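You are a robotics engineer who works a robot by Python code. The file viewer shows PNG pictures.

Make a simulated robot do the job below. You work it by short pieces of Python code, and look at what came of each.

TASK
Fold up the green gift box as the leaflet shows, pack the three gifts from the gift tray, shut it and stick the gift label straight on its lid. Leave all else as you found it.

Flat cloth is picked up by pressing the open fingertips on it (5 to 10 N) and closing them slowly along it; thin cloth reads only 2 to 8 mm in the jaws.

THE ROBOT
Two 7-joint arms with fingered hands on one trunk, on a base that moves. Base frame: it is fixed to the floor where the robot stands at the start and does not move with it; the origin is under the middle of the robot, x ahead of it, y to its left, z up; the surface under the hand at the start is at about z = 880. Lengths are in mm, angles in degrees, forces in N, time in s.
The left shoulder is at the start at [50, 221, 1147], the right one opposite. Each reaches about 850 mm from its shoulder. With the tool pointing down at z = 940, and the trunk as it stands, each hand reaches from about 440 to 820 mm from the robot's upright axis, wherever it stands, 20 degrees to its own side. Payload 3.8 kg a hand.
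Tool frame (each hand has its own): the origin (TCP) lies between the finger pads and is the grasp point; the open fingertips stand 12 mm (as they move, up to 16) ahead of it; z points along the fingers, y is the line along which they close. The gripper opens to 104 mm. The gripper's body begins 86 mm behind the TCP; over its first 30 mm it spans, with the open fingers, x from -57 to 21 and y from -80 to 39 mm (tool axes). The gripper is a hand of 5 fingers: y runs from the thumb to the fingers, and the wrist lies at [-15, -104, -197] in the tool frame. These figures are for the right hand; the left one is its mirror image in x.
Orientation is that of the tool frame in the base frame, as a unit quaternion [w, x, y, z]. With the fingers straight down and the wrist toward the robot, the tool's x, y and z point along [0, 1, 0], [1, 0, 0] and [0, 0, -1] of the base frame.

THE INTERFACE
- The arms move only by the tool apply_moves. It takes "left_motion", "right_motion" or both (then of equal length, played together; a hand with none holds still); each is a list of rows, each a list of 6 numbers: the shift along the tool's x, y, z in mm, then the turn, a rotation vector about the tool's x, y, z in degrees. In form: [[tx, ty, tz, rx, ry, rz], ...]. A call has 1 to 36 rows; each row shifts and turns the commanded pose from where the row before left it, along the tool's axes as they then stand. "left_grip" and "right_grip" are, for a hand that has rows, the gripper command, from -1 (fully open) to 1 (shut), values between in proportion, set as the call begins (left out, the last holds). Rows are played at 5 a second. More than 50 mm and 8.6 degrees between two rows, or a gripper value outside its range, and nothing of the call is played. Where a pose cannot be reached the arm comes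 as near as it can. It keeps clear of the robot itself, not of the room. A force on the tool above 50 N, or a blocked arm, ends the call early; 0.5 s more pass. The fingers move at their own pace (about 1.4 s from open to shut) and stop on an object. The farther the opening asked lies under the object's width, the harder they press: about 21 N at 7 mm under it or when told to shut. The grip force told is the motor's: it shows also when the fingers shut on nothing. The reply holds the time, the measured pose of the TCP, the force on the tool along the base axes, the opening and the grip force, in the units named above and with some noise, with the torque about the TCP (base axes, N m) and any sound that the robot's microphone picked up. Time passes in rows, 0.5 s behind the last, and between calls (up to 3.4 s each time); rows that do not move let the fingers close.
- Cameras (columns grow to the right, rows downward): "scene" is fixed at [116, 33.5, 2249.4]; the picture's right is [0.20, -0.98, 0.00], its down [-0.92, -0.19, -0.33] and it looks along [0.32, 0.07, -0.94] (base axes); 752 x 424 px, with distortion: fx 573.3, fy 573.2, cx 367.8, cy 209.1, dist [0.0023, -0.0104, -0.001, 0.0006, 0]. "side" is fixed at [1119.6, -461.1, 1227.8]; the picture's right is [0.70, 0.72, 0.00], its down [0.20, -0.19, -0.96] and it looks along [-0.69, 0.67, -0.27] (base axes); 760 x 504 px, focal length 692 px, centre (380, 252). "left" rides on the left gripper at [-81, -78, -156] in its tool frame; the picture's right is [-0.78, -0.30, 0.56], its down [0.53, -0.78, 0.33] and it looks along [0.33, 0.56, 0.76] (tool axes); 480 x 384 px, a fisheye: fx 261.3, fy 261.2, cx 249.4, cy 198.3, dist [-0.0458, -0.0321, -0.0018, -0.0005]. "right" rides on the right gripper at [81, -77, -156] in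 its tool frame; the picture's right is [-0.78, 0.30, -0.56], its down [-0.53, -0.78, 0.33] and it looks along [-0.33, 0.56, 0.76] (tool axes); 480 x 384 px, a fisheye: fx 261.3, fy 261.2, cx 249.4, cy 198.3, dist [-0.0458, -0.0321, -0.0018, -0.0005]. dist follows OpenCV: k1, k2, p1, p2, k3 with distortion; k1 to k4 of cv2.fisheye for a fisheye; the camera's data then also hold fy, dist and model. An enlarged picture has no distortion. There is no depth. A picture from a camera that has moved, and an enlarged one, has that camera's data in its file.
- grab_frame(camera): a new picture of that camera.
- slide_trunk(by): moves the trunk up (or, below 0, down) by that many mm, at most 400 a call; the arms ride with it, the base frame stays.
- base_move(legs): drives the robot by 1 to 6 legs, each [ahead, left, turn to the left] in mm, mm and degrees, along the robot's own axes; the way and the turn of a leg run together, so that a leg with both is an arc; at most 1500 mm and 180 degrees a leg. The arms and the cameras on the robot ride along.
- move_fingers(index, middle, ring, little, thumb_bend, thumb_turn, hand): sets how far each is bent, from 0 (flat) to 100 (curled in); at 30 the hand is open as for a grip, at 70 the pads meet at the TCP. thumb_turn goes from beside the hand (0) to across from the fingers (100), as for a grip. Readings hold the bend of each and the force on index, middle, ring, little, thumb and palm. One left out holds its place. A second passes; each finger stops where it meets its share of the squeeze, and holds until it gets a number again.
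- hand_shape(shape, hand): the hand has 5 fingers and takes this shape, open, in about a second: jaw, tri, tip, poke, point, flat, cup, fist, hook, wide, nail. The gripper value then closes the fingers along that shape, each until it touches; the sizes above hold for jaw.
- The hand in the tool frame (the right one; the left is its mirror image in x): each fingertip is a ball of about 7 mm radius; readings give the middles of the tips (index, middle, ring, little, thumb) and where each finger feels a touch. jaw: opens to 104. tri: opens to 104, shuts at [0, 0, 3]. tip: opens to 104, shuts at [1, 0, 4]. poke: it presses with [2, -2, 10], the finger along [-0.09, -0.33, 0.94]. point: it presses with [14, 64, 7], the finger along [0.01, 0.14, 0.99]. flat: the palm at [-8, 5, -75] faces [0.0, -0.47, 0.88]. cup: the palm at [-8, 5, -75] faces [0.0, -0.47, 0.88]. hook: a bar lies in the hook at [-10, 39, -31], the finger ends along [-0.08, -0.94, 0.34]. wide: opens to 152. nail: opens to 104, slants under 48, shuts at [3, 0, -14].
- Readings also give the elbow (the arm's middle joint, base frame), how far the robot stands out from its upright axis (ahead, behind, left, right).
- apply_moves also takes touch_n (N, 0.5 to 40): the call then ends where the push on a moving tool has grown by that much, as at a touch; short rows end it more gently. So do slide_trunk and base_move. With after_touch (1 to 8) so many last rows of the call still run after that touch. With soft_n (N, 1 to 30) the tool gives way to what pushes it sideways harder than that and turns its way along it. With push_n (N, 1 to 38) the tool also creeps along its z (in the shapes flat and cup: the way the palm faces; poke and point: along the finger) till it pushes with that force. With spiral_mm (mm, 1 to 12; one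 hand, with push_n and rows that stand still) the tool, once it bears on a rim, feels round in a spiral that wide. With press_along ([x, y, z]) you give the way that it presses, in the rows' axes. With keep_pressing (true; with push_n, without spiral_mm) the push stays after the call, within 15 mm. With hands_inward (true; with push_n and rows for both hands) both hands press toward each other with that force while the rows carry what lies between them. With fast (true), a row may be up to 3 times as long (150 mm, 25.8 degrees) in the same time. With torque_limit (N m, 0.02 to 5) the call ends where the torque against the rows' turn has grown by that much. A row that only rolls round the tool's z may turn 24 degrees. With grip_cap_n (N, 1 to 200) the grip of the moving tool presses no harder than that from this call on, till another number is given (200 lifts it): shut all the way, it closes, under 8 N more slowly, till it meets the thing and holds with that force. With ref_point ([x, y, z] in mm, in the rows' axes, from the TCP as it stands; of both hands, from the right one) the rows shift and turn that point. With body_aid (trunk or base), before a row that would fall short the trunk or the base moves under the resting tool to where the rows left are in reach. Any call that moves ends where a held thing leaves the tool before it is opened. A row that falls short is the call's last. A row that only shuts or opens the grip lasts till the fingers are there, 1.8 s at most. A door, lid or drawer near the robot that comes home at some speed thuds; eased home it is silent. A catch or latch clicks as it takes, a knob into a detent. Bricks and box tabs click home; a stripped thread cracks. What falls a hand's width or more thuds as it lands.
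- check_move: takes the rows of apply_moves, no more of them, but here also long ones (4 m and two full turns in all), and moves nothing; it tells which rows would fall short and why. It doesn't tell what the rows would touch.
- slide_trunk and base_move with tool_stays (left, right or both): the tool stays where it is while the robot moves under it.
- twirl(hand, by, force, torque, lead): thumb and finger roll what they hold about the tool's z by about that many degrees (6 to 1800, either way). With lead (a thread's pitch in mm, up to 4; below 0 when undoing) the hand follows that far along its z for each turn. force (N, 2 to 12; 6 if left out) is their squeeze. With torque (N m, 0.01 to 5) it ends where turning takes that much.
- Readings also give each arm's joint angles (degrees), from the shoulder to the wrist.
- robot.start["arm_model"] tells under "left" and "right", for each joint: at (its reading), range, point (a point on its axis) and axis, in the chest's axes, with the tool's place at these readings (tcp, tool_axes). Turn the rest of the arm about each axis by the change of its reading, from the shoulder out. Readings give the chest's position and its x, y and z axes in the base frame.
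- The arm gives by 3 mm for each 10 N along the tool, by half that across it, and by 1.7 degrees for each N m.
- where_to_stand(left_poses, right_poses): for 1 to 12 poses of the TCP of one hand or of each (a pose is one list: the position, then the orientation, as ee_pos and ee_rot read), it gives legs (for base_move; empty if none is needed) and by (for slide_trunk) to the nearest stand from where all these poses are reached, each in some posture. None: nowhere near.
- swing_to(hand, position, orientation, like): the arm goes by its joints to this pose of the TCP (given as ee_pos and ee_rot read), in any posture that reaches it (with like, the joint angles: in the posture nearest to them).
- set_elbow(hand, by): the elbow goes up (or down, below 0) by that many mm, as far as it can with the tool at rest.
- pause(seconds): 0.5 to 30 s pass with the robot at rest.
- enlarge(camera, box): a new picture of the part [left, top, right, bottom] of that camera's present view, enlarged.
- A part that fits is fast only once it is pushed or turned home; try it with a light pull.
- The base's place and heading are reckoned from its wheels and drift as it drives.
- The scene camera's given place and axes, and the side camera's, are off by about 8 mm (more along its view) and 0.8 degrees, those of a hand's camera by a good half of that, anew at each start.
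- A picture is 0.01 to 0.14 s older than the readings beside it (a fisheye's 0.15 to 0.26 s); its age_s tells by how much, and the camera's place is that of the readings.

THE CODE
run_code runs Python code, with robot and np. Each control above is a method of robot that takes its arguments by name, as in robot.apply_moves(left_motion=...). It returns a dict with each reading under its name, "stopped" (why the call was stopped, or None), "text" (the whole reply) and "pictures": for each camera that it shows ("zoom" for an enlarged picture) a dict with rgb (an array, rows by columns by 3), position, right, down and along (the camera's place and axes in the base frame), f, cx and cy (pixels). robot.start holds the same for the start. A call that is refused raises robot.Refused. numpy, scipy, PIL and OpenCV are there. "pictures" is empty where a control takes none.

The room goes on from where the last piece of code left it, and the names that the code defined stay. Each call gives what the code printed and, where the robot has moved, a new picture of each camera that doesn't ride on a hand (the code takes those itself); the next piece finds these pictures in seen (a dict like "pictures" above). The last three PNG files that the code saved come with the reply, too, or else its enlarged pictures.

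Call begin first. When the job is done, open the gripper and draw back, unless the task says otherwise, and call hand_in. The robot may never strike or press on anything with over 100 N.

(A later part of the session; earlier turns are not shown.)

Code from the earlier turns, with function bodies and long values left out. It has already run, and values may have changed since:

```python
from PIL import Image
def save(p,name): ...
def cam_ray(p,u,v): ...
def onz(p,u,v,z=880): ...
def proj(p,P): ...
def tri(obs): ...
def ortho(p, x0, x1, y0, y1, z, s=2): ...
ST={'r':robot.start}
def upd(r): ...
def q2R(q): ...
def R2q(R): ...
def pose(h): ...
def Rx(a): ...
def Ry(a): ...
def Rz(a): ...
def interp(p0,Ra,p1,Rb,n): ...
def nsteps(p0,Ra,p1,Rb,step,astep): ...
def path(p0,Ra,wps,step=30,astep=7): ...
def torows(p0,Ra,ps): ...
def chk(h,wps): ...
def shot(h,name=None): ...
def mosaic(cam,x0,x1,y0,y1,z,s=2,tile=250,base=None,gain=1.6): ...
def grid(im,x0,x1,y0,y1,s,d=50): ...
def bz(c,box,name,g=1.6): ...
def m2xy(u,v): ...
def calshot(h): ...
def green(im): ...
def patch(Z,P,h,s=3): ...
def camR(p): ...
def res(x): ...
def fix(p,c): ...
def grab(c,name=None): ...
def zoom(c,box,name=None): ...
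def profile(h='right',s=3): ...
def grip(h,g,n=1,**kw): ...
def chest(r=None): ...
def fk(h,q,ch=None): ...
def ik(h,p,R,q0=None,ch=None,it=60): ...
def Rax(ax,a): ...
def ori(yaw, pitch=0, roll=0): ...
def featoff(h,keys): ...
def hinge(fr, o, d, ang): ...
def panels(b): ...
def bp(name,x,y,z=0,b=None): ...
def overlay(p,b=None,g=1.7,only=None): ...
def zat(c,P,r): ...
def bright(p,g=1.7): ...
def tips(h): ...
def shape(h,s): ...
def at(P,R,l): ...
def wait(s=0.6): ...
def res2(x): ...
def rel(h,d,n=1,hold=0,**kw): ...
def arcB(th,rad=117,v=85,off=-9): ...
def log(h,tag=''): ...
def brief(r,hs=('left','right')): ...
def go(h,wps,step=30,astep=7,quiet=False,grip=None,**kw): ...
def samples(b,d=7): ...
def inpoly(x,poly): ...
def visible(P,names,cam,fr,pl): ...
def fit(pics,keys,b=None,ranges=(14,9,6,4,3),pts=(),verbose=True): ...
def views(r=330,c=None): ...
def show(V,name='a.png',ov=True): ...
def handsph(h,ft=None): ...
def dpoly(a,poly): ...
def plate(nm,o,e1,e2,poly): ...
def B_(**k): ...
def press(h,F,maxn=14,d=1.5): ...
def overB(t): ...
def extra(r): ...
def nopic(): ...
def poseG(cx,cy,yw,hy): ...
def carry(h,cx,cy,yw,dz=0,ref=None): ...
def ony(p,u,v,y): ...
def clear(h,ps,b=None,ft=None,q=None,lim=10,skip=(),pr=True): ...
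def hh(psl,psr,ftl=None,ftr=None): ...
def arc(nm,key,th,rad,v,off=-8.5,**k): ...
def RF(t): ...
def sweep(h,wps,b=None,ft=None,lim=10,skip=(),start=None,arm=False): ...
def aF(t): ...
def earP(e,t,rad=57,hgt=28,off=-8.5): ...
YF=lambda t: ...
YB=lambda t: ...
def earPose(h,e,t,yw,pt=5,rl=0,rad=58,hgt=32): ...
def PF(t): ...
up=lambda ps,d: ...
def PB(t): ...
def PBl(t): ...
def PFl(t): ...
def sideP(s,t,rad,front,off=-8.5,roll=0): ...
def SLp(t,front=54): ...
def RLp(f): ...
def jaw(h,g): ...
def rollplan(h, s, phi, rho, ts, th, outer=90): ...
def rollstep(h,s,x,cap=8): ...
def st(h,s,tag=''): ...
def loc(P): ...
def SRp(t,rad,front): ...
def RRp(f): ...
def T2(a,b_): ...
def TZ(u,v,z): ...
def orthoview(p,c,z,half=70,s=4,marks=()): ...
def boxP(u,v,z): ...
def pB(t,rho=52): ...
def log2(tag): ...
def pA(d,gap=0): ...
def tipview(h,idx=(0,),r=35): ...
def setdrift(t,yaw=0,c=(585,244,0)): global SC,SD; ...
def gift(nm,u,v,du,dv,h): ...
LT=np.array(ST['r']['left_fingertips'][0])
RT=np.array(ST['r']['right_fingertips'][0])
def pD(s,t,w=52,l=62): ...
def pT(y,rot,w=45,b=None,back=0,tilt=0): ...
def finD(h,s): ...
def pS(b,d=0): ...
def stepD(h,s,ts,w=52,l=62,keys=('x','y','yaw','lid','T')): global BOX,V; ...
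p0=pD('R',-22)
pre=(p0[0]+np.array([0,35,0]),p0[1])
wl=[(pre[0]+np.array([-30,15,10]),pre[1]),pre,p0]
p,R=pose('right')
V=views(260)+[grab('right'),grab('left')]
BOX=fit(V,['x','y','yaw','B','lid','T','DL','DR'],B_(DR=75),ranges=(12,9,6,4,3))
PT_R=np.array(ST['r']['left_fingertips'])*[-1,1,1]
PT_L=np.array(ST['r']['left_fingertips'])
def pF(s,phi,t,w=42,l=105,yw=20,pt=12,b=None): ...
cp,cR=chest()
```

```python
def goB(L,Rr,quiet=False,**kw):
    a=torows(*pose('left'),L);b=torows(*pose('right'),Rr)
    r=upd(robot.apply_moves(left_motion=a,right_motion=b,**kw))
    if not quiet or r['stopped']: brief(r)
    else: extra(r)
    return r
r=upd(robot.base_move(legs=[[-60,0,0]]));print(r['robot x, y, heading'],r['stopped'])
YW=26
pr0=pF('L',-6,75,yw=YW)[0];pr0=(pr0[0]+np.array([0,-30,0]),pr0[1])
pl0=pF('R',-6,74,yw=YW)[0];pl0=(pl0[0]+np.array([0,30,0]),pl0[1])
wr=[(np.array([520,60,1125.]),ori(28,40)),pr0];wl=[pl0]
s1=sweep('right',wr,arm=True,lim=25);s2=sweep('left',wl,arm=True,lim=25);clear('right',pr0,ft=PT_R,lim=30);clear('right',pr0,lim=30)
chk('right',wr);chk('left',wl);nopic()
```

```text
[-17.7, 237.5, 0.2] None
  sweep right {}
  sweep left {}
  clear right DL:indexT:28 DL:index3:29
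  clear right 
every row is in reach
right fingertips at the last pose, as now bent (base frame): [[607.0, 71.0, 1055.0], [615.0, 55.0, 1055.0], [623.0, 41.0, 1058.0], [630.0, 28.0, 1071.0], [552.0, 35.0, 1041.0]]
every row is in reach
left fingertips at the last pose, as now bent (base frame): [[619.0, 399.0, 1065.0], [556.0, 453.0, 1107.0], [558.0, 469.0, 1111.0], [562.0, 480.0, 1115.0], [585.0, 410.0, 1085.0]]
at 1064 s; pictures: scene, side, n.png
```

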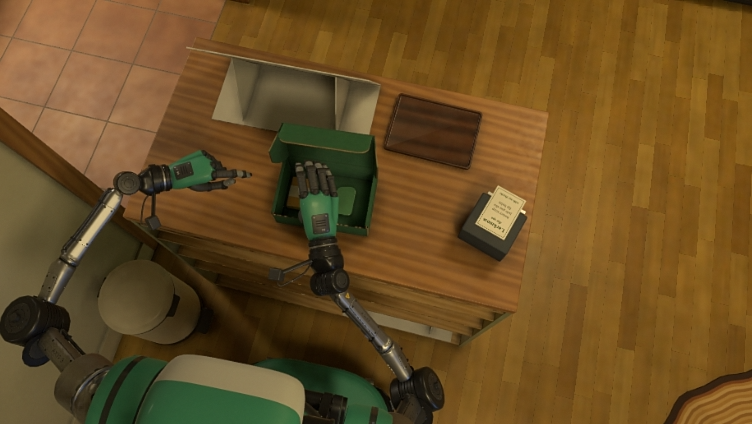

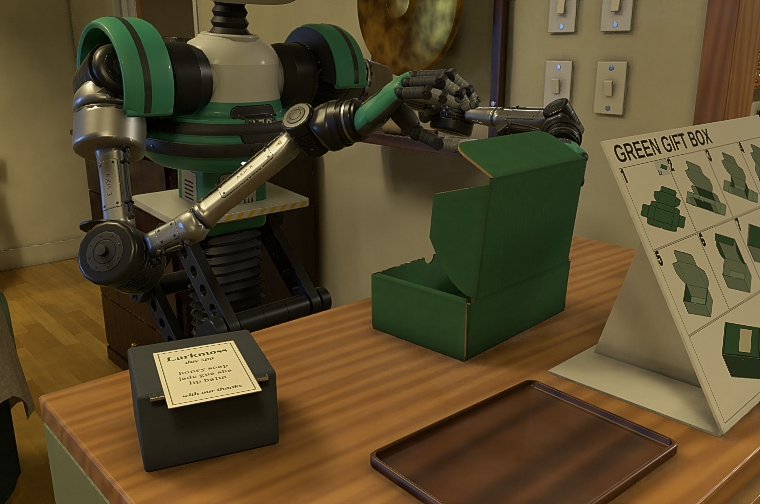

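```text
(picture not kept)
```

```python
go('right',wr[:1],quiet=True);shape('right','point');go('right',wr[1:]);go('left',wl)
Vh=[grab('right'),grab('left')];V=views(260)
bh=fit(Vh,['x','y','yaw','lid'],ranges=(9,6,4,3))
bf=fit(V,['x','y','yaw','lid'],ranges=(9,6,4,3))
Image.fromarray(np.vstack([tipview('right'),tipview('left')])).save('b.png')
show(Vh);nopic()
```

```text
right pos [ 580.8   51.  1048.3] F [-0.1, -0.5, 0.1] open 96.3 ff [0.1, 0.0, 0.0, 0.0, 0.0, 0.1] J [ 65  50 -44 100  66 -65  10]
left pos [ 572.2  436.5 1050.6] F [-0.7, -0.7, 0.5] open 95.9 ff [0.0, 0.0, 0.1, 0.0, 0.0, 0.0] J [ 76  59 -60 104  67 -58  20]
{'x': 580.5, 'y': 244.8, 'yaw': -177.5, 'lid': -6.2} n 725 med 0.99
{'x': 577.3, 'y': 245.0, 'yaw': -178.1, 'lid': -6.0} n 639 med 0.73
right scene px/mm 3.44
right side px/mm 5.43
left scene px/mm 3.33
left side px/mm 5.35
at 1071 s; pictures: scene, side, b.png, a.png, n.png
```

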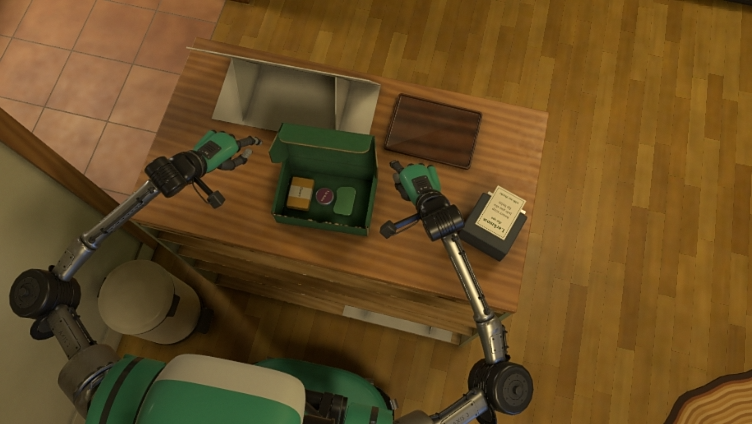

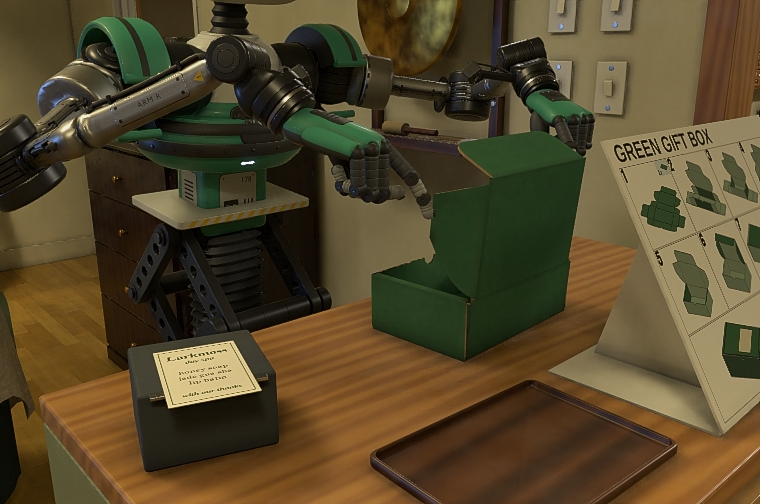

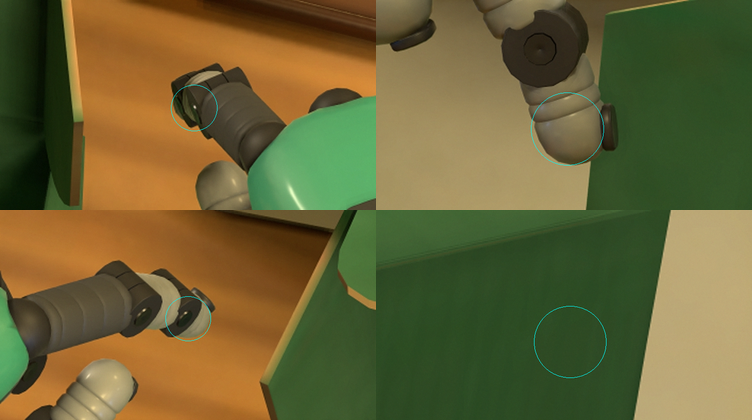

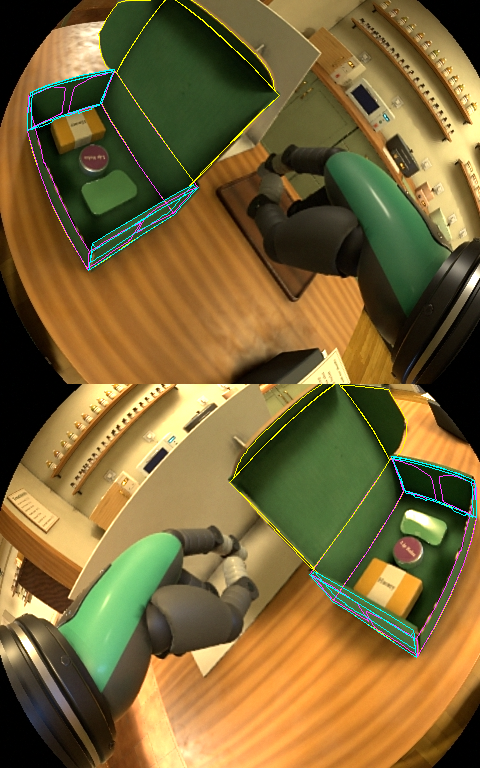

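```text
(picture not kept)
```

```python
BOX=B_(x=578.3,y=245,yaw=-177.9)
def both(seq,**kw):
    return goB([pF('R',a,t,yw=YW)[0] for a,t in seq],[pF('L',a,t,yw=YW)[0] for a,t in seq],quiet=True,**kw)
log2('free')
both([(-6,60),(-6,70),(-6,78),(-6,86),(-6,93),(-6,99),(-6,104)]);log2('in')
both([(a,104) for a in(-3,0,3,6,9,12,15)]);log2('15')
V=views(260)+[grab('right'),grab('left')];b=fit(V,['x','y','yaw','lid','T','DL','DR'],B_(lid=13,DL=102,DR=102),ranges=(14,9,6,4,3));Bk=dict(BOX);BOX=b
print(finD('right','L'),finD('left','R'));show(V[:2]);BOX=Bk;nopic()
```

```text
free A [-0.3, 0.0, 0.4] 0.0 B [0.4, 0.0, -0.1] [0.1, 0.1, 0.0] 
in A [-0.4, 1.7, -0.3] 1.6 B [-0.9, -2.0, -0.8] [1.8, 0.1, 0.0] 
15 A [-0.7, -0.7, -0.3] 0.0 B [0.8, 0.6, 0.8] [0.1, 0.1, 0.0] 
{'x': 577.8, 'y': 243.4, 'yaw': -178.3, 'lid': 10.7, 'T': 72.7, 'DL': 101.4, 'DR': 100.3} n 1100 med 1.02
[ 49.6 102.2  -7.2] [  52.2 -101.5   -7.9]
at 1077 s; pictures: scene, side, a.png, n.png
```

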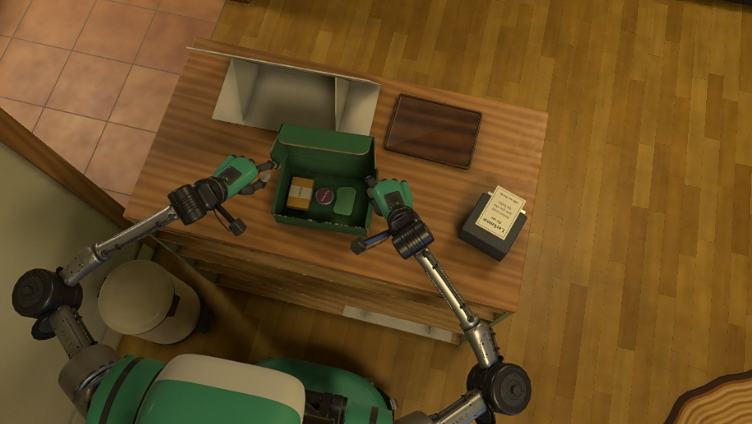

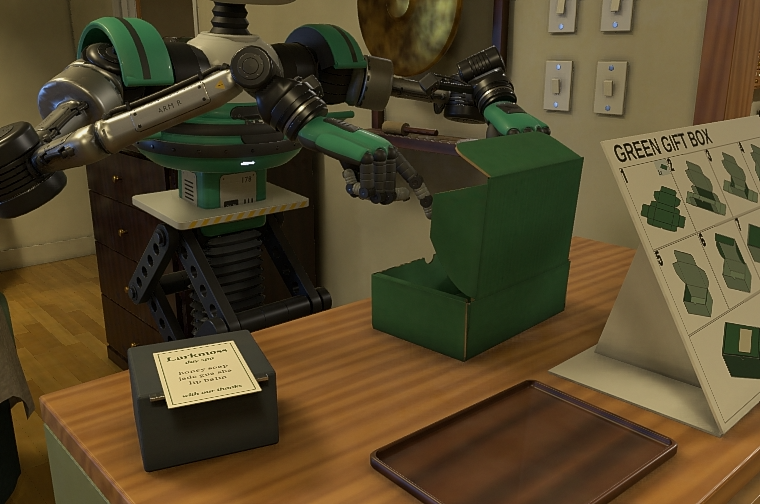

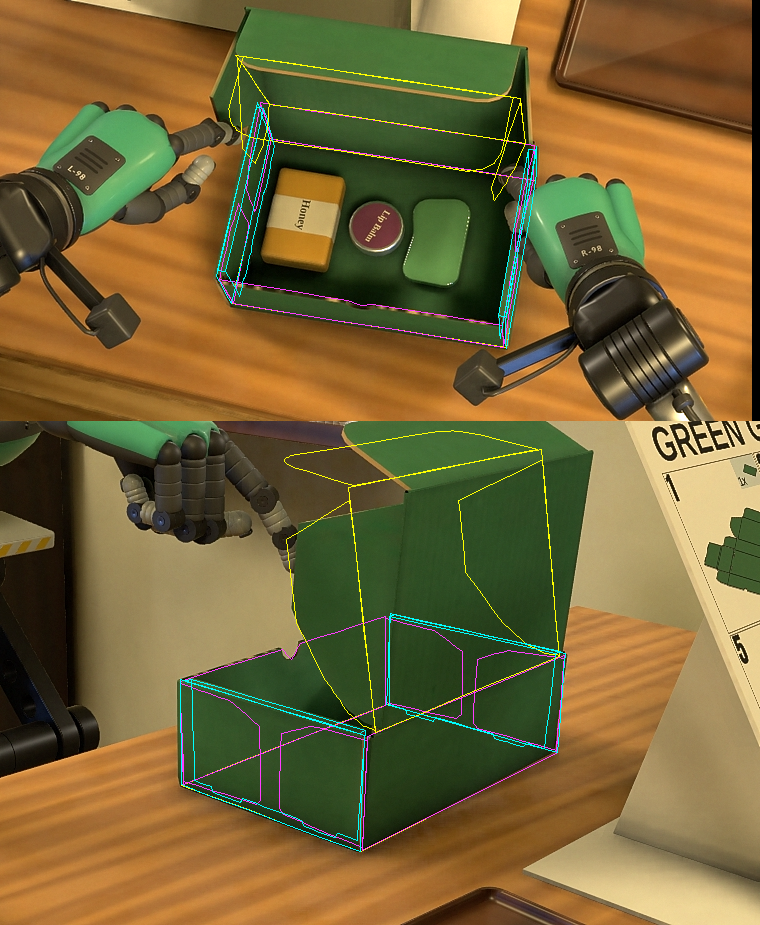

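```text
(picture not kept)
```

```python
pl,Rl=pose('left');pr,Rr=pose('right')
goB([(pl+np.array(d),Rl) for d in([-12,0,0],[-15,25,0],[-15,55,0])],[(pr+np.array(d),Rr) for d in([-12,0,0],[-15,-25,0],[-15,-55,0])],quiet=True)
V=views(260)+[grab('right'),grab('left')];BOX=fit(V,['x','y','yaw','lid','T','DL','DR'],B_(lid=-2),ranges=(14,9,6,4,3));Y0=BOX['yaw']+180
show(V[:2]);nopic()
def two(h,Pi,Pt,zh,g=None):
    # pose that puts the index ball at Pi and thumb ball at Pt; zh hints the tool z
    D=np.linalg.norm(Pi-Pt)
    if g is None:
        gs=np.linspace(-1,1,201);g=gs[np.argmin([abs(np.linalg.norm(jaw(h,x)[0]-jaw(h,x)[4])-D) for x in gs])]
    ft=jaw(h,g);a=ft[0]-ft[4];a/=np.linalg.norm(a);c=np.array([0,0,1.]);c=c-a*(a@c);c/=np.linalg.norm(c)
    A=(Pi-Pt)/D;C=np.array(zh,float);C=C-A*(A@C);C/=np.linalg.norm(C)
    R=np.array([A,C,np.cross(A,C)]).T@np.array([a,c,np.cross(a,c)])
    return ((Pi+Pt)/2-R@(ft[0]+ft[4])/2,R),g,ft
def pJ(phi,t,T=74,g=None,k=0.5,lift=0):
    b=B_(lid=phi+90-BOX['B'],DR=t,DL=t,T=T)
    Pi=bp('T',30,76,-8.5-lift,b);Pt=bp('DR',38,-106,-9.5,b)
    Rl,_=panels(b)[0]['lid'];zh=Rz(Y0)@np.array([0,-1,0.])-k*Rl[:,2]
    return two('left',Pi,Pt,zh,g)+(b,)
for k in(0.7,0.3,0):
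    q=None
    for phi,t in((-2,98),(25,98),(56,96)):
        ps,g,ft,b=pJ(phi,t,k=k if phi<0 else k*0.6 if phi<30 else 0);q,e1,e2,el=ik('left',*ps,q0=q);print(k,phi,round(g,2),np.round(ps[0]),np.round(q),round(e1,1),np.round(el),clear('left',ps,b,ft,q=q,lim=12,pr=False))
```

```text
{'x': 578.1, 'y': 244.6, 'yaw': -177.9, 'lid': -4.6, 'T': 69.9, 'DL': 77.5, 'DR': 76.0} n 1356 med 1.01
0.7 -2 0.04 [ 623.  343. 1092.] [ 41.  30. -18.  91. 101. -37. -57.] 0.0 [193. 599. 992.] ['T:indexT:0', 'T:index3:3', 'DR:thumbT:0']
0.7 25 0.04 [ 565.  340. 1064.] [ 30.  12.   3.  90. 107. -65. -90.] 0.0 [164. 524. 938.] ['lid:ringT:9', 'lid:middleT:11', 'T:indexT:0', 'T:middleT:3', 'DR:thumbT:0']
0.7 56 0.03 [ 522.  339. 1006.] [  35.   18.   -4.   76.  114.  -88. -114.] 0.0 [185. 548. 959.] ['lid:ringT:2', 'lid:middleT:7', 'T:middleT:-1', 'T:indexT:-0', 'DR:thumbT:-0']
0.3 -2 0.04 [ 624.  342. 1091.] [ 52.  20. -11.  67. 107. -66. -59.] 0.0 [ 242.  555. 1017.] ['lid:ringT:7', 'lid:middleT:9', 'T:indexT:0', 'T:middleT:2', 'DR:thumbT:0']
0.3 25 0.04 [ 566.  340. 1064.] [ 40.  15.  -0.  77. 109. -77. -83.] 0.0 [206. 535. 971.] ['lid:ringT:5', 'lid:middleT:8', 'T:indexT:0', 'T:middleT:1', 'DR:thumbT:0']
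0.3 56 0.03 [ 522.  339. 1006.] [  35.   18.   -4.   76.  114.  -88. -114.] 0.0 [185. 548. 959.] ['lid:ringT:2', 'lid:middleT:7', 'T:middleT:-1', 'T:indexT:-0', 'DR:thumbT:-0']
0 -2 0.04 [ 625.  342. 1090.] [ 74.  13. -10.  26. 109. -90. -67.] 0.0 [ 298.  519. 1106.] ['lid:ringT:2', 'lid:middleT:7', 'T:middleT:-1', 'T:indexT:0', 'DR:thumbT:0']
0 25 0.04 [ 567.  340. 1064.] [ 50.  16.  -5.  63. 112. -87. -81.] 0.0 [ 240.  539. 1006.] ['lid:ringT:2', 'lid:middleT:7', 'T:middleT:-1', 'T:indexT:0', 'DR:thumbT:0']
0 56 0.03 [ 522.  339. 1006.] [  35.   18.   -4.   76.  114.  -88. -114.] 0.0 [185. 548. 959.] ['lid:ringT:2', 'lid:middleT:7', 'T:middleT:-1', 'T:indexT:-0', 'DR:thumbT:-0']
at 1079 s; pictures: scene, side, a.png, n.png
```

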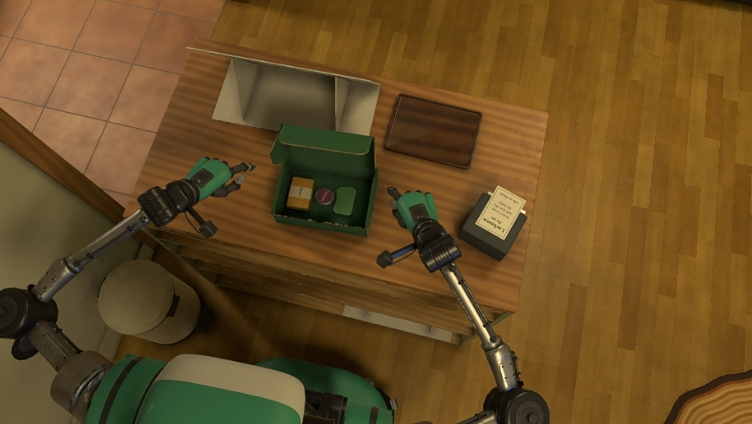

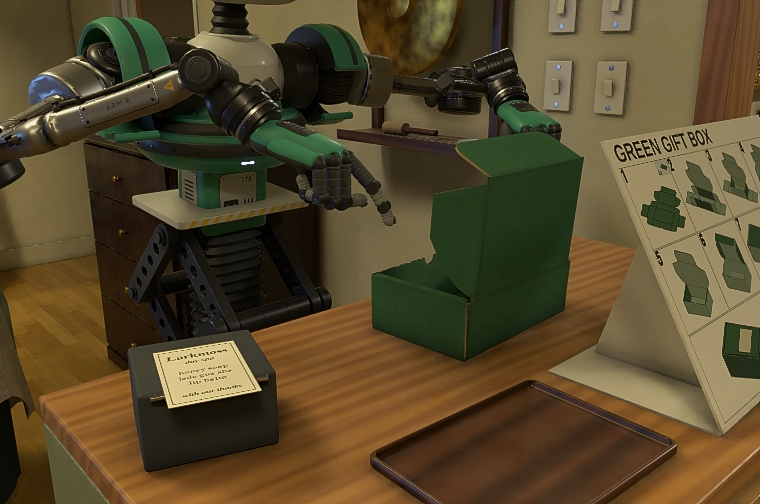

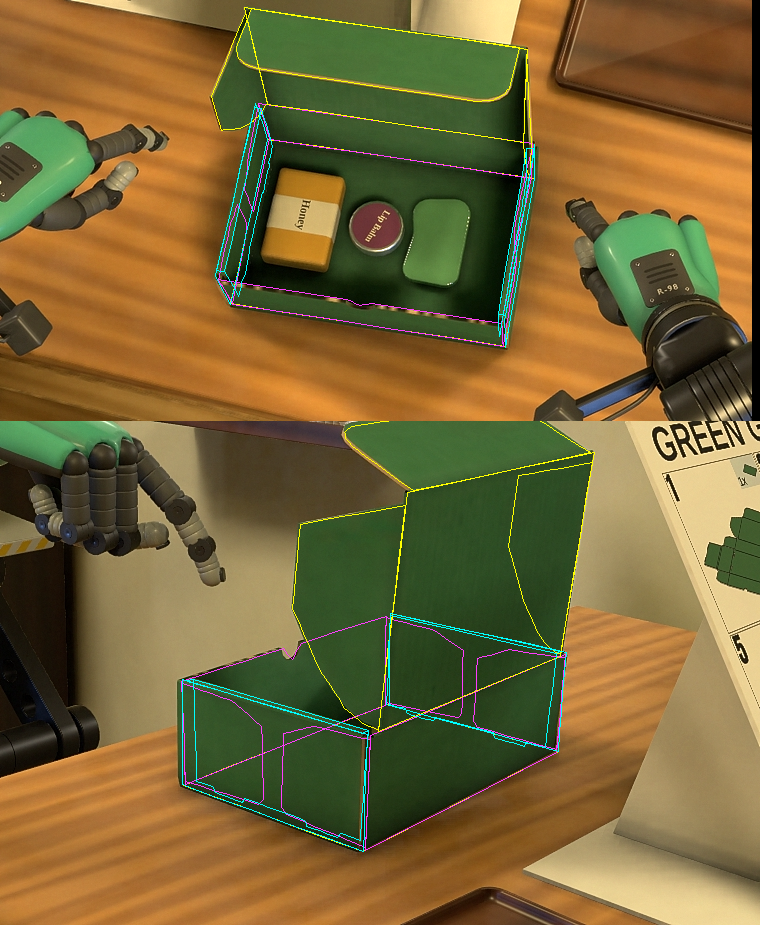

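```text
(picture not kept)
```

```python
def pJ(phi,t,a,g=None,l=130,lift=0,vi=80):
    b=B_(lid=phi+90-BOX['B'],DR=t,DL=t)
    Pi=bp('lid',l,vi,-8.5-lift,b);Pt=bp('DR',38,-(l-24),-9.5,b)
    Rl,_=panels(b)[0]['lid'];zh=np.sin(np.radians(a))*(Rz(Y0)@np.array([0,-1,0.]))-np.cos(np.radians(a))*Rl[:,0]
    return two('left',Pi,Pt,zh,g)+(b,)
print(bp('lid',130,80,-8.5),bp('DR',38,-106,-9.5))
for a in(20,40,60):
    q=None
    for phi,t,l in((-4,98,132),(25,98,126),(56,96,126)):
        ps,g,ft,b=pJ(phi,t,a,l=l);q,e1,e2,el=ik('left',*ps,q0=q);print(a,phi,round(g,2),np.round(ps[0]),np.round(q),round(e1,1),np.round(el),clear('left',ps,b,ft,q=q,lim=12,pr=False))
```

```text
[ 670.9  328.1 1083.8] [ 624.3  370.3 1063.8]
20 -4 0.12 [ 645.  345. 1078.] [ 75.  39. -53.  79.  81. -51.  10.] 0.0 [ 254.  626. 1118.] ['lid:index3:-0', 'lid:indexT:0', 'T:index3:-0', 'T:index2:0', 'DR:thumbT:0']
20 25 0.12 [ 589.  343. 1054.] [ 52.  54. -48. 109.  47. -22.  25.] 0.0 [ 173.  684. 1071.] ['lid:index2:-1', 'lid:index3:-1', 'T:index2:-1', 'T:index3:-1', 'DR:thumbT:0']
20 56 0.11 [ 546.  342. 1009.] [ 15.  41. -25. 111.   4.   8.  21.] 0.0 [ 85. 641. 964.] ['lid:index2:-1', 'lid:index3:-1', 'T:index2:-1', 'T:index3:-0', 'DR:thumbT:0']
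40 -4 0.12 [ 645.  345. 1077.] [ 70.  33. -42.  67.  95. -58.  -2.] 0.0 [ 262.  603. 1096.] ['lid:indexT:0', 'lid:index3:1', 'T:index3:2', 'T:index2:2', 'DR:thumbT:0']
40 25 0.12 [ 589.  343. 1054.] [ 42.  42. -28.  98.  90. -35. -19.] 0.0 [ 178.  645. 1020.] ['lid:indexT:0', 'lid:index3:1', 'T:index2:2', 'T:index3:3', 'DR:thumbT:0', 'DR:index2:11']
40 56 0.11 [ 547.  343. 1009.] [ 14.  17.  -2. 104. 100. -43. -79.] 0.0 [ 93. 544. 914.] ['lid:indexT:0', 'lid:index3:1', 'T:index2:2', 'T:index3:3', 'DR:thumbT:0', 'DR:index2:11']
60 -4 0.12 [ 646.  345. 1076.] [ 69.  25. -30.  52. 102. -68. -11.] 0.0 [ 276.  567. 1085.] ['lid:indexT:0', 'lid:index3:2', 'T:index3:4', 'T:index2:5', 'DR:thumbT:0']
60 25 0.12 [ 590.  343. 1053.] [ 42.  26. -13.  83.  97. -59. -30.] 0.0 [202. 581. 989.] ['lid:indexT:0', 'lid:index3:2', 'T:index2:6', 'T:index3:7', 'DR:thumbT:0', 'DR:index2:10']
60 56 0.11 [ 549.  342. 1008.] [ 24.  15.   1.  92. 102. -61. -72.] 0.0 [137. 536. 928.] ['lid:indexT:0', 'lid:index3:2', 'T:index2:6', 'T:index3:7', 'DR:thumbT:0', 'DR:index2:10']
at 1079 s; pictures: none, as the robot has not moved
```

```python
YW=35;G=0.12
def LR(phi,t,l,lift=0,out=0):
    a=pJ(phi,t,55,g=G,l=l,lift=lift)[0];c=pF('L',phi,t,w=38,l=l-24,yw=YW)[0];o=Rz(Y0)@np.array([0,out,0.])
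    return (a[0]+o,a[1]),(c[0]-o,c[1])
seq0=[LR(-8,98,132,out=o) for o in(60,40,28,20,13,6,0)]
wl=[(seq0[0][0][0]+np.array([-40,30,0]),seq0[0][0][1]),seq0[0][0]]
print(sweep('left',wl+[seq0[2][0]],ft=jaw('left',G),arm=True,lim=14),sweep('right',[seq0[0][1],seq0[2][1]],lim=14))
go('left',wl[:1],quiet=True);shape('left','jaw');go('left',wl[1:],grip=G);grip('left',G,3);go('right',[seq0[0][1]])
print(np.array(ST['r']['left_fingertips'])-jaw('left',G))
goB([s[0] for s in seq0[1:]],[s[1] for s in seq0[1:]],quiet=True);log2('in')
def look(phi,t=97):
    global V
    V=views(260)+[grab('right'),grab('left')];b=fit(V,['x','y','yaw','lid','T','DL','DR'],B_(lid=phi,DL=t,DR=t),ranges=(14,9,6,4,3));Bk=dict(BOX);globals()['BOX']=b
    R,t_=panels(b)[0]['DR'];print('R finger',finD('right','L'),'L thumb',np.round(R.T@(tips('left')[4]-t_),1));show(V[:2]);globals()['BOX']=Bk;nopic();return b
seq=[LR(a,98,132-(a+4)*0.15) for a in(-5,-2,1,4,8,12)]
goB([s[0] for s in seq],[s[1] for s in seq],quiet=True);log2('12');print(ST['r']['left_finger forces'])
b=look(12)
```

```text
sweep left {'lid': (7.0, 'indexT', 24), 'DR': (7.0, 'indexT', 24), 'T': (13.0, 'indexT', 24)}
  sweep right {}
{'lid': (7.0, 'indexT', 24), 'DR': (7.0, 'indexT', 24), 'T': (13.0, 'indexT', 24)} {}
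left pos [ 652.1  403.7 1074.8] F [-0.5, -0.3, 0.6] open 43.8 ff [0.0, 0.1, 0.1, 0.0, 0.0, 0.1] J [ 78  32 -49  43 119 -69 -16]
right pos [ 594.9   28.1 1056.6] F [0.4, 0.1, 0.8] open 0.2 ff [0.1, 0.0, 0.1, 0.1, 0.0, 0.1] J [ 67  50 -43  91  78 -64  -9]
[[-0.1  0.   0.3]
 [-0.2  0.3 -0.6]
 [-1.7 -0.1 -1.4]
 [ 0.1 -0.2 -0.4]
 [-0.6 -0.2  0.9]]
in A [-1.0, 0.9, -0.4] 0.0 B [0.5, -1.7, 0.4] [1.5, 0.0, 0.0] 
12 A [0.7, 0.3, 0.2] 1.1 B [-0.8, -0.2, 1.0] [0.8, 0.1, 0.1] 
[1.1, 0.0, 0.0, 0.0, 0.7, 0.0]
{'x': 576.2, 'y': 245.2, 'yaw': -177.6, 'lid': 9.9, 'T': 70.5, 'DL': 97.8, 'DR': 92.1} n 1328 med 0.88
R finger [ 44.1 103.8  -9.8] L thumb [  40.8 -105.7   -7.3]
at 1091 s; pictures: scene, side, a.png, n.png
```

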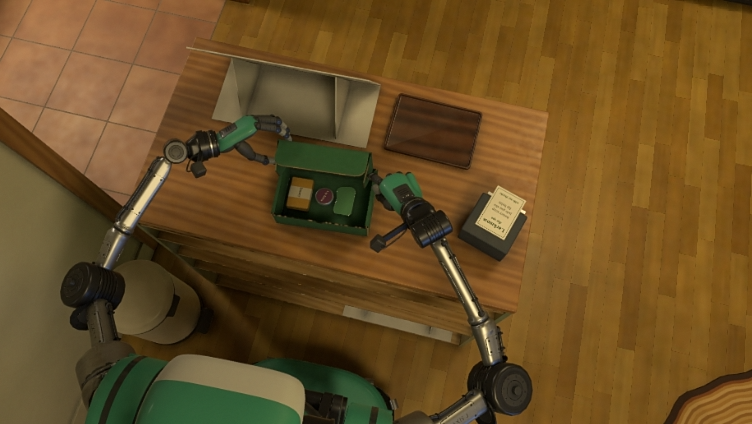

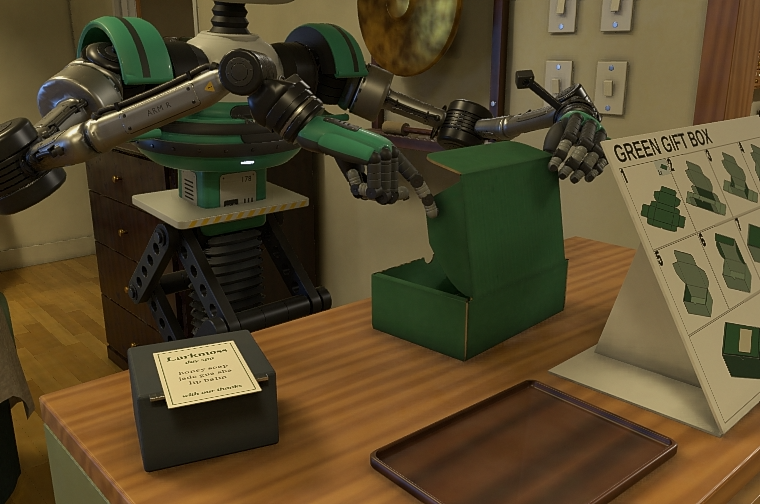

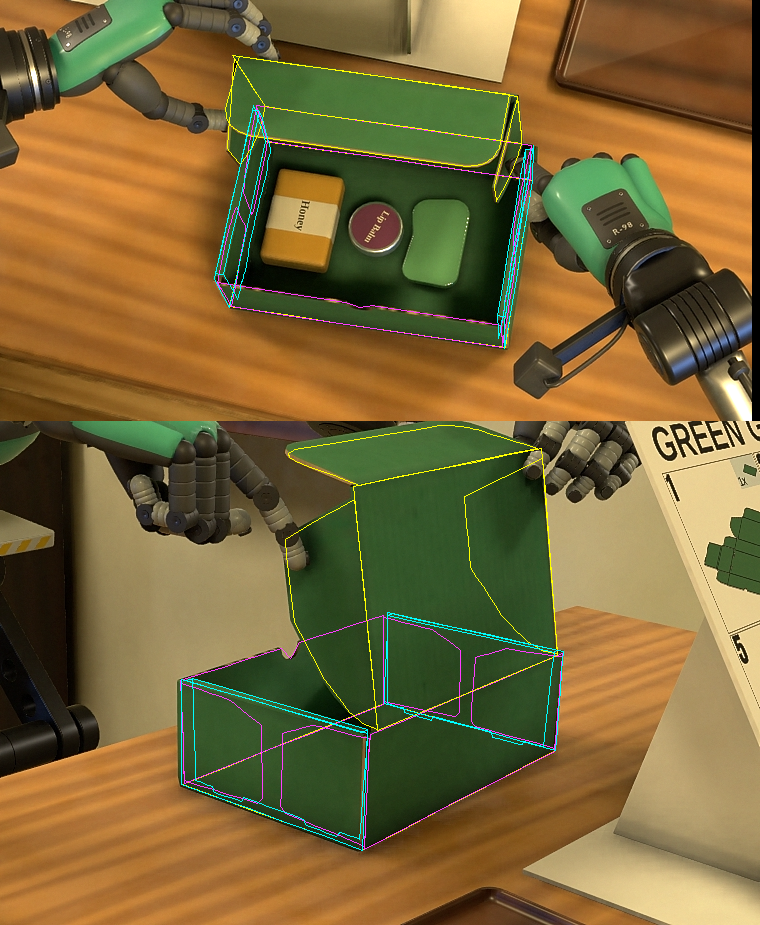

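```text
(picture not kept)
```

```python
BOX=B_(x=577,yaw=-177.7)
def mv(phis,t=98,l0=129,dl=0.15):
    seq=[LR(a,t,l0-(a-12)*dl) for a in phis]
    goB([(s[0][0]+np.array([0,-2.,0]),s[0][1]) for s in seq],[s[1] for s in seq],quiet=True);log2(phis[-1]);print(ST['r']['left_finger forces'])
mv([12,15,18,21])
if ST['r']['left_finger forces'][0]<3: mv([24,27,30,33])
b=look(31)
```

```text
21 A [0.7, 1.7, 1.9] 1.6 B [0.6, -1.9, 0.5] [1.3, 0.0, 0.1] 
[1.6, 0.0, 0.0, 0.1, 1.3, 0.0]
33 A [0.4, 1.3, 2.6] 1.6 B [0.4, -1.3, -0.3] [1.3, 0.1, 0.0] 
[1.6, 0.0, 0.0, 0.0, 1.4, 0.1]
{'x': 575.9, 'y': 244.6, 'yaw': -177.3, 'lid': 32.1, 'T': 64.6, 'DL': 99.3, 'DR': 99.4} n 1276 med 1.11
R finger [ 39.9 100.3 -10.6] L thumb [ 41.4 -98.2  -8. ]
at 1095 s; pictures: scene, side, a.png, n.png
```

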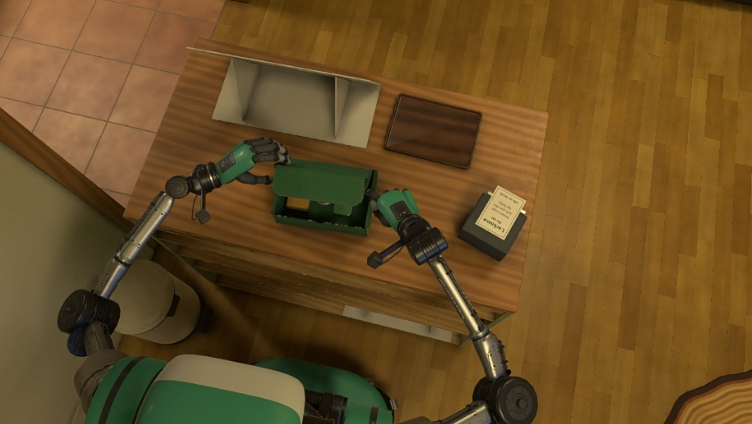

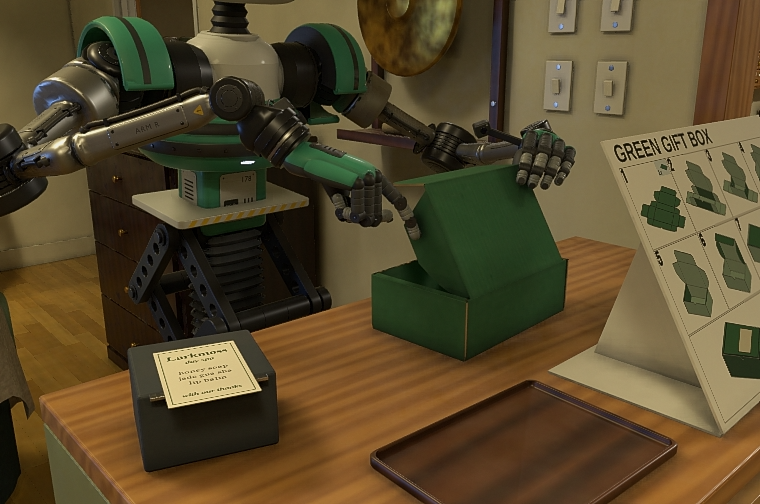

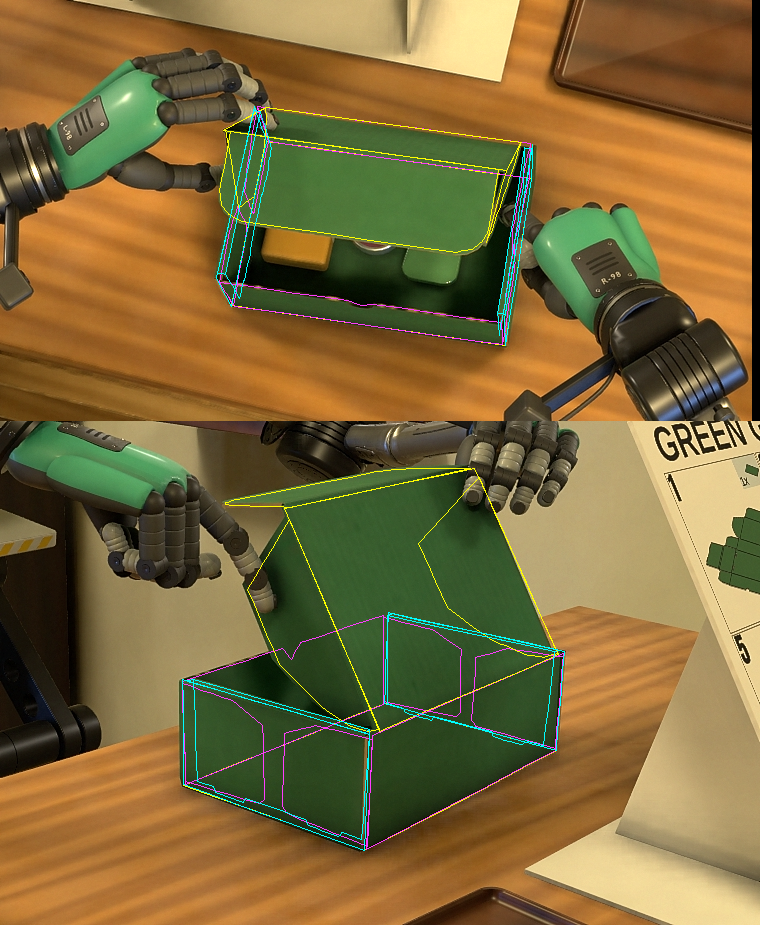

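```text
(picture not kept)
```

```python
mv([36,39,42,45],t=96,l0=126,dl=0)
mv([48,51,54,57],t=93,l0=128,dl=0)
rel('right',[0,-35,15],3)
log2('R off');print(ST['r']['left_finger forces'])
b=look(56,90)
```

```text
45 A [0.7, 0.6, 3.0] 1.9 B [0.1, -1.0, 0.2] [1.0, 0.0, 0.1] 
[1.9, 0.0, 0.0, 0.1, 0.9, 0.0]
57 A [1.3, 0.1, 1.9] 2.2 B [0.3, -1.6, -1.3] [1.2, 0.1, 0.0] 
[2.2, 0.0, 0.0, 0.0, 0.7, 0.0]
R off A [0.0, 0.9, 1.6] 2.1 B [-0.5, -0.2, 0.4] [0.0, 0.1, 0.0] 
[2.1, 0.0, 0.0, 0.0, 0.7, 0.1]
{'x': 572.6, 'y': 245.1, 'yaw': -176.5, 'lid': 55.7, 'T': 63.4, 'DL': 89.8, 'DR': 102.7} n 1141 med 0.99
R finger [ 30.3 109.6 -41.1] L thumb [ 35.4 -97.2 -14.2]
at 1101 s; pictures: scene, side, a.png, n.png
```

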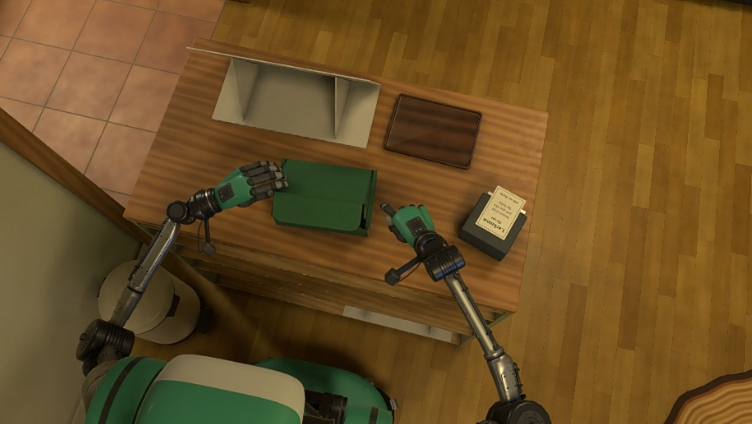

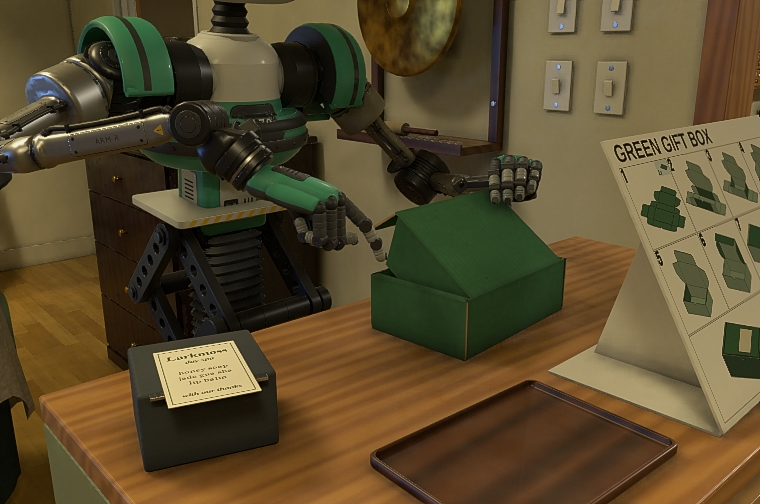

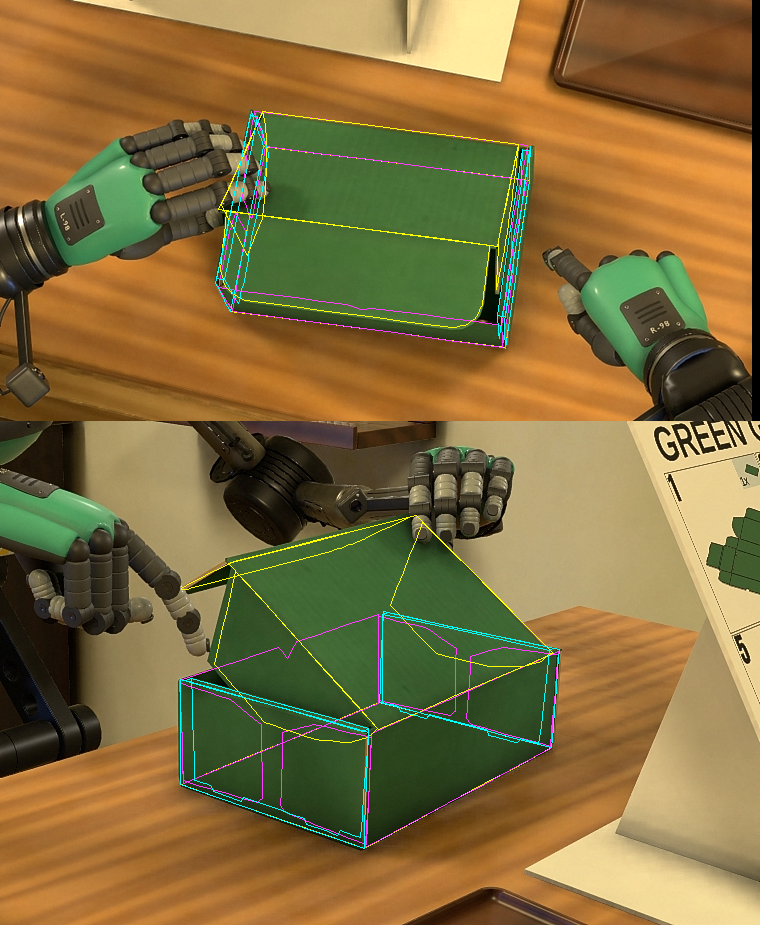

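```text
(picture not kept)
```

```python
V=views(200)+[grab('right'),grab('left')];BOX=fit(V,['x','y','yaw','B','lid','T'],B_(x=573.5,yaw=-176.8,lid=56,T=66,DL=90,DR=90),ranges=(6,4,3));Y0=BOX['yaw']+180
from scipy.optimize import brentq
G2=0.2;print(np.linalg.norm(jaw('right',G2)[0]-jaw('right',G2)[4]))
def pK(phi,T,v=40,w=33,lift=0,g=None,side=0.25):
    g=G2 if g is None else g;ft=jaw('right',g);D=np.linalg.norm(ft[0]-ft[4])
    b=B_(lid=phi+90-BOX['B'],T=T);Pt=bp('T',w,v-5,-9.5,b)
    l=brentq(lambda l:np.linalg.norm(bp('lid',l,v,-8.5,b)-Pt)-D,60,150);Pi=bp('lid',l,v,-8.5,b)
    fr=panels(b)[0];zh=fr['T'][0][:,0]-fr['lid'][0][:,0];zh/=np.linalg.norm(zh);zh=zh+side*(Rz(Y0)@np.array([0,1.,0]))
    ps=two('right',Pi,Pt,zh,g)[0];return (ps[0]-ps[1][:,2]*lift,ps[1]),b,ft,l
cp,cR=chest()
def pB(v,z,yw,pt,rl=0): 
    R=ori(Y0+yw,pt,rl);return at(bp('base',-75-8.5,v,z),R,jaw('left',0.0)[0])
for dx in(0,50):
    ch=(cp+np.array([dx,0,0]),cR);q=None
    for phi,T in((56,66),(56,104),(70,102)):
        ps,b,ft,l=pK(phi,T);q,e1,e2,el=ik('right',*ps,q0=q,ch=ch);print(dx,phi,T,round(l),np.round(ps[0]),np.round(q),round(e1,1),np.round(el),clear('right',ps,b,ft,q=q,lim=8,pr=False))
    for a in[(-85,45,-60,45),(-85,45,-70,35),(-75,45,-75,30),(-60,45,-80,25)]:
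        H=pB(*a);q,e1,e2,el=ik('left',*H,ch=ch);print('  stop',a,np.round(q),round(e1,1),clear('left',H,BOX,jaw('left',0),q=q,lim=8,pr=False),hh(H,pK(56,104)[0],jaw('left',0),ft))
print(hh(pose('left'),pK(56,66,v=0)[0],None,ft),hh(pose('left'),pK(56,66,v=40)[0],None,ft))
```

```text
{'x': 574.4, 'y': 245.1, 'yaw': -176.6, 'B': 93.1, 'lid': 51.2, 'T': 66.3} n 1158 med 0.89
56.85050571454928
0 56 66 121 [ 520.  276. 1030.] [ 81.  26. -69. 103.  47. -80.  73.] 0.0 [ 288.  -86. 1125.] ['lid:ringT:-5', 'lid:middleT:-4', 'T:thumbT:0']
0 56 104 108 [ 531.  277. 1017.] [ 79.  28. -74. 108.  33. -74.  79.] 0.0 [ 281.  -97. 1116.] ['lid:ringT:-4', 'lid:middleT:-3', 'T:thumbT:0']
0 70 102 109 [518. 276. 989.] [ 64.  30. -73. 116.   5. -72.  82.] 0.0 [ 251. -107. 1054.] ['lid:ringT:-4', 'lid:middleT:-3', 'T:thumbT:-0']
  stop (-85, 45, -60, 45) [ 42.  18. -13.  60. 100. -56. -80.] 0.0 ['base:thumbT:5', 'B:index2:-8', 'B:index1:-5', 'BR:index1:-2', 'BR:index2:-0', 'lid:index2:-8', 'lid:index1:-8', 'DR:index2:-8', 'DR:index1:-8', 'SR:index1:-3', 'SR:index2:-1', 'MR:index1:-7', 'MR:index2:-5', 'RR:index1:-7', 'RR:index2:-5', 'table:thumbT:-8'] palm/indexT:103
  stop (-85, 45, -70, 35) [ 56.  20. -23.  47.  99. -67. -80.] 0.0 ['B:index2:-4', 'B:index1:-1', 'BR:index1:4', 'BR:index2:4', 'lid:index2:-4', 'lid:index1:-2', 'DR:index2:-2', 'DR:index1:-2', 'SR:index1:2', 'SR:index2:4', 'MR:index1:-1', 'MR:index2:-0', 'RR:index1:-1', 'RR:index2:-0', 'table:thumbT:1'] index1/indexT:104
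  stop (-75, 45, -75, 30) [ 64.  18. -28.  37.  99. -71. -82.] 0.0 ['B:index2:-2', 'B:index3:0', 'lid:index2:-2', 'lid:index1:1', 'DR:index1:7', 'table:thumbT:6'] palm/indexT:96
  stop (-60, 45, -80, 25) [ 75.  11. -32.  17.  96. -76. -89.] 0.0 ['B:index2:-0', 'B:thumbT:0', 'BR:thumbT:0', 'lid:index2:-0', 'lid:index1:3', 'SR:thumbT:-2', 'RR:thumbT:7'] palm/indexT:86
50 56 66 121 [ 520.  276. 1030.] [ 82.  30. -72. 114.  47. -83.  81.] 0.0 [ 333. -102. 1133.] ['lid:ringT:-5', 'lid:middleT:-4', 'T:thumbT:0']
50 56 104 108 [ 531.  277. 1017.] [ 81.  32. -78. 118.  32. -79.  86.] 0.0 [ 327. -111. 1126.] ['lid:ringT:-4', 'lid:middleT:-3', 'T:thumbT:0']
50 70 102 109 [518. 276. 989.] [ 64.  33. -76. 125.   3. -79.  86.] 0.0 [ 296. -116. 1055.] ['lid:ringT:-4', 'lid:middleT:-3', 'T:thumbT:-0']
  stop (-85, 45, -60, 45) [ 30.  24. -13.  78. 100. -52. -74.] 0.0 ['base:thumbT:5', 'B:index2:-8', 'B:index1:-5', 'BR:index1:-2', 'BR:index2:-0', 'lid:index2:-8', 'lid:index1:-8', 'DR:index2:-8', 'DR:index1:-8', 'SR:index1:-3', 'SR:index2:-1', 'MR:index1:-7', 'MR:index2:-5', 'RR:index1:-7', 'RR:index2:-5', 'table:thumbT:-8'] palm/indexT:103
  stop (-85, 45, -70, 35) [ 43.  28. -23.  68. 101. -63. -71.] 0.0 ['B:index2:-4', 'B:index1:-1', 'BR:index1:4', 'BR:index2:4', 'lid:index2:-4', 'lid:index1:-2', 'DR:index2:-2', 'DR:index1:-2', 'SR:index1:2', 'SR:index2:4', 'MR:index1:-1', 'MR:index2:-0', 'RR:index1:-1', 'RR:index2:-0', 'table:thumbT:1'] index1/indexT:104
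  stop (-75, 45, -75, 30) [ 50.  27. -29.  63. 100. -67. -71.] 0.0 ['B:index2:-2', 'B:index3:0', 'lid:index2:-2', 'lid:index1:1', 'DR:index1:7', 'table:thumbT:6'] palm/indexT:96
  stop (-60, 45, -80, 25) [ 58.  25. -35.  57. 100. -71. -72.] 0.0 ['B:index2:-0', 'B:thumbT:0', 'BR:thumbT:0', 'lid:index2:-0', 'lid:index1:3', 'SR:thumbT:-2', 'RR:thumbT:7'] palm/indexT:86
indexT/indexT:66 indexT/indexT:26
at 1101 s; pictures: 1277_zoom.png, 1278_zoom.png
```

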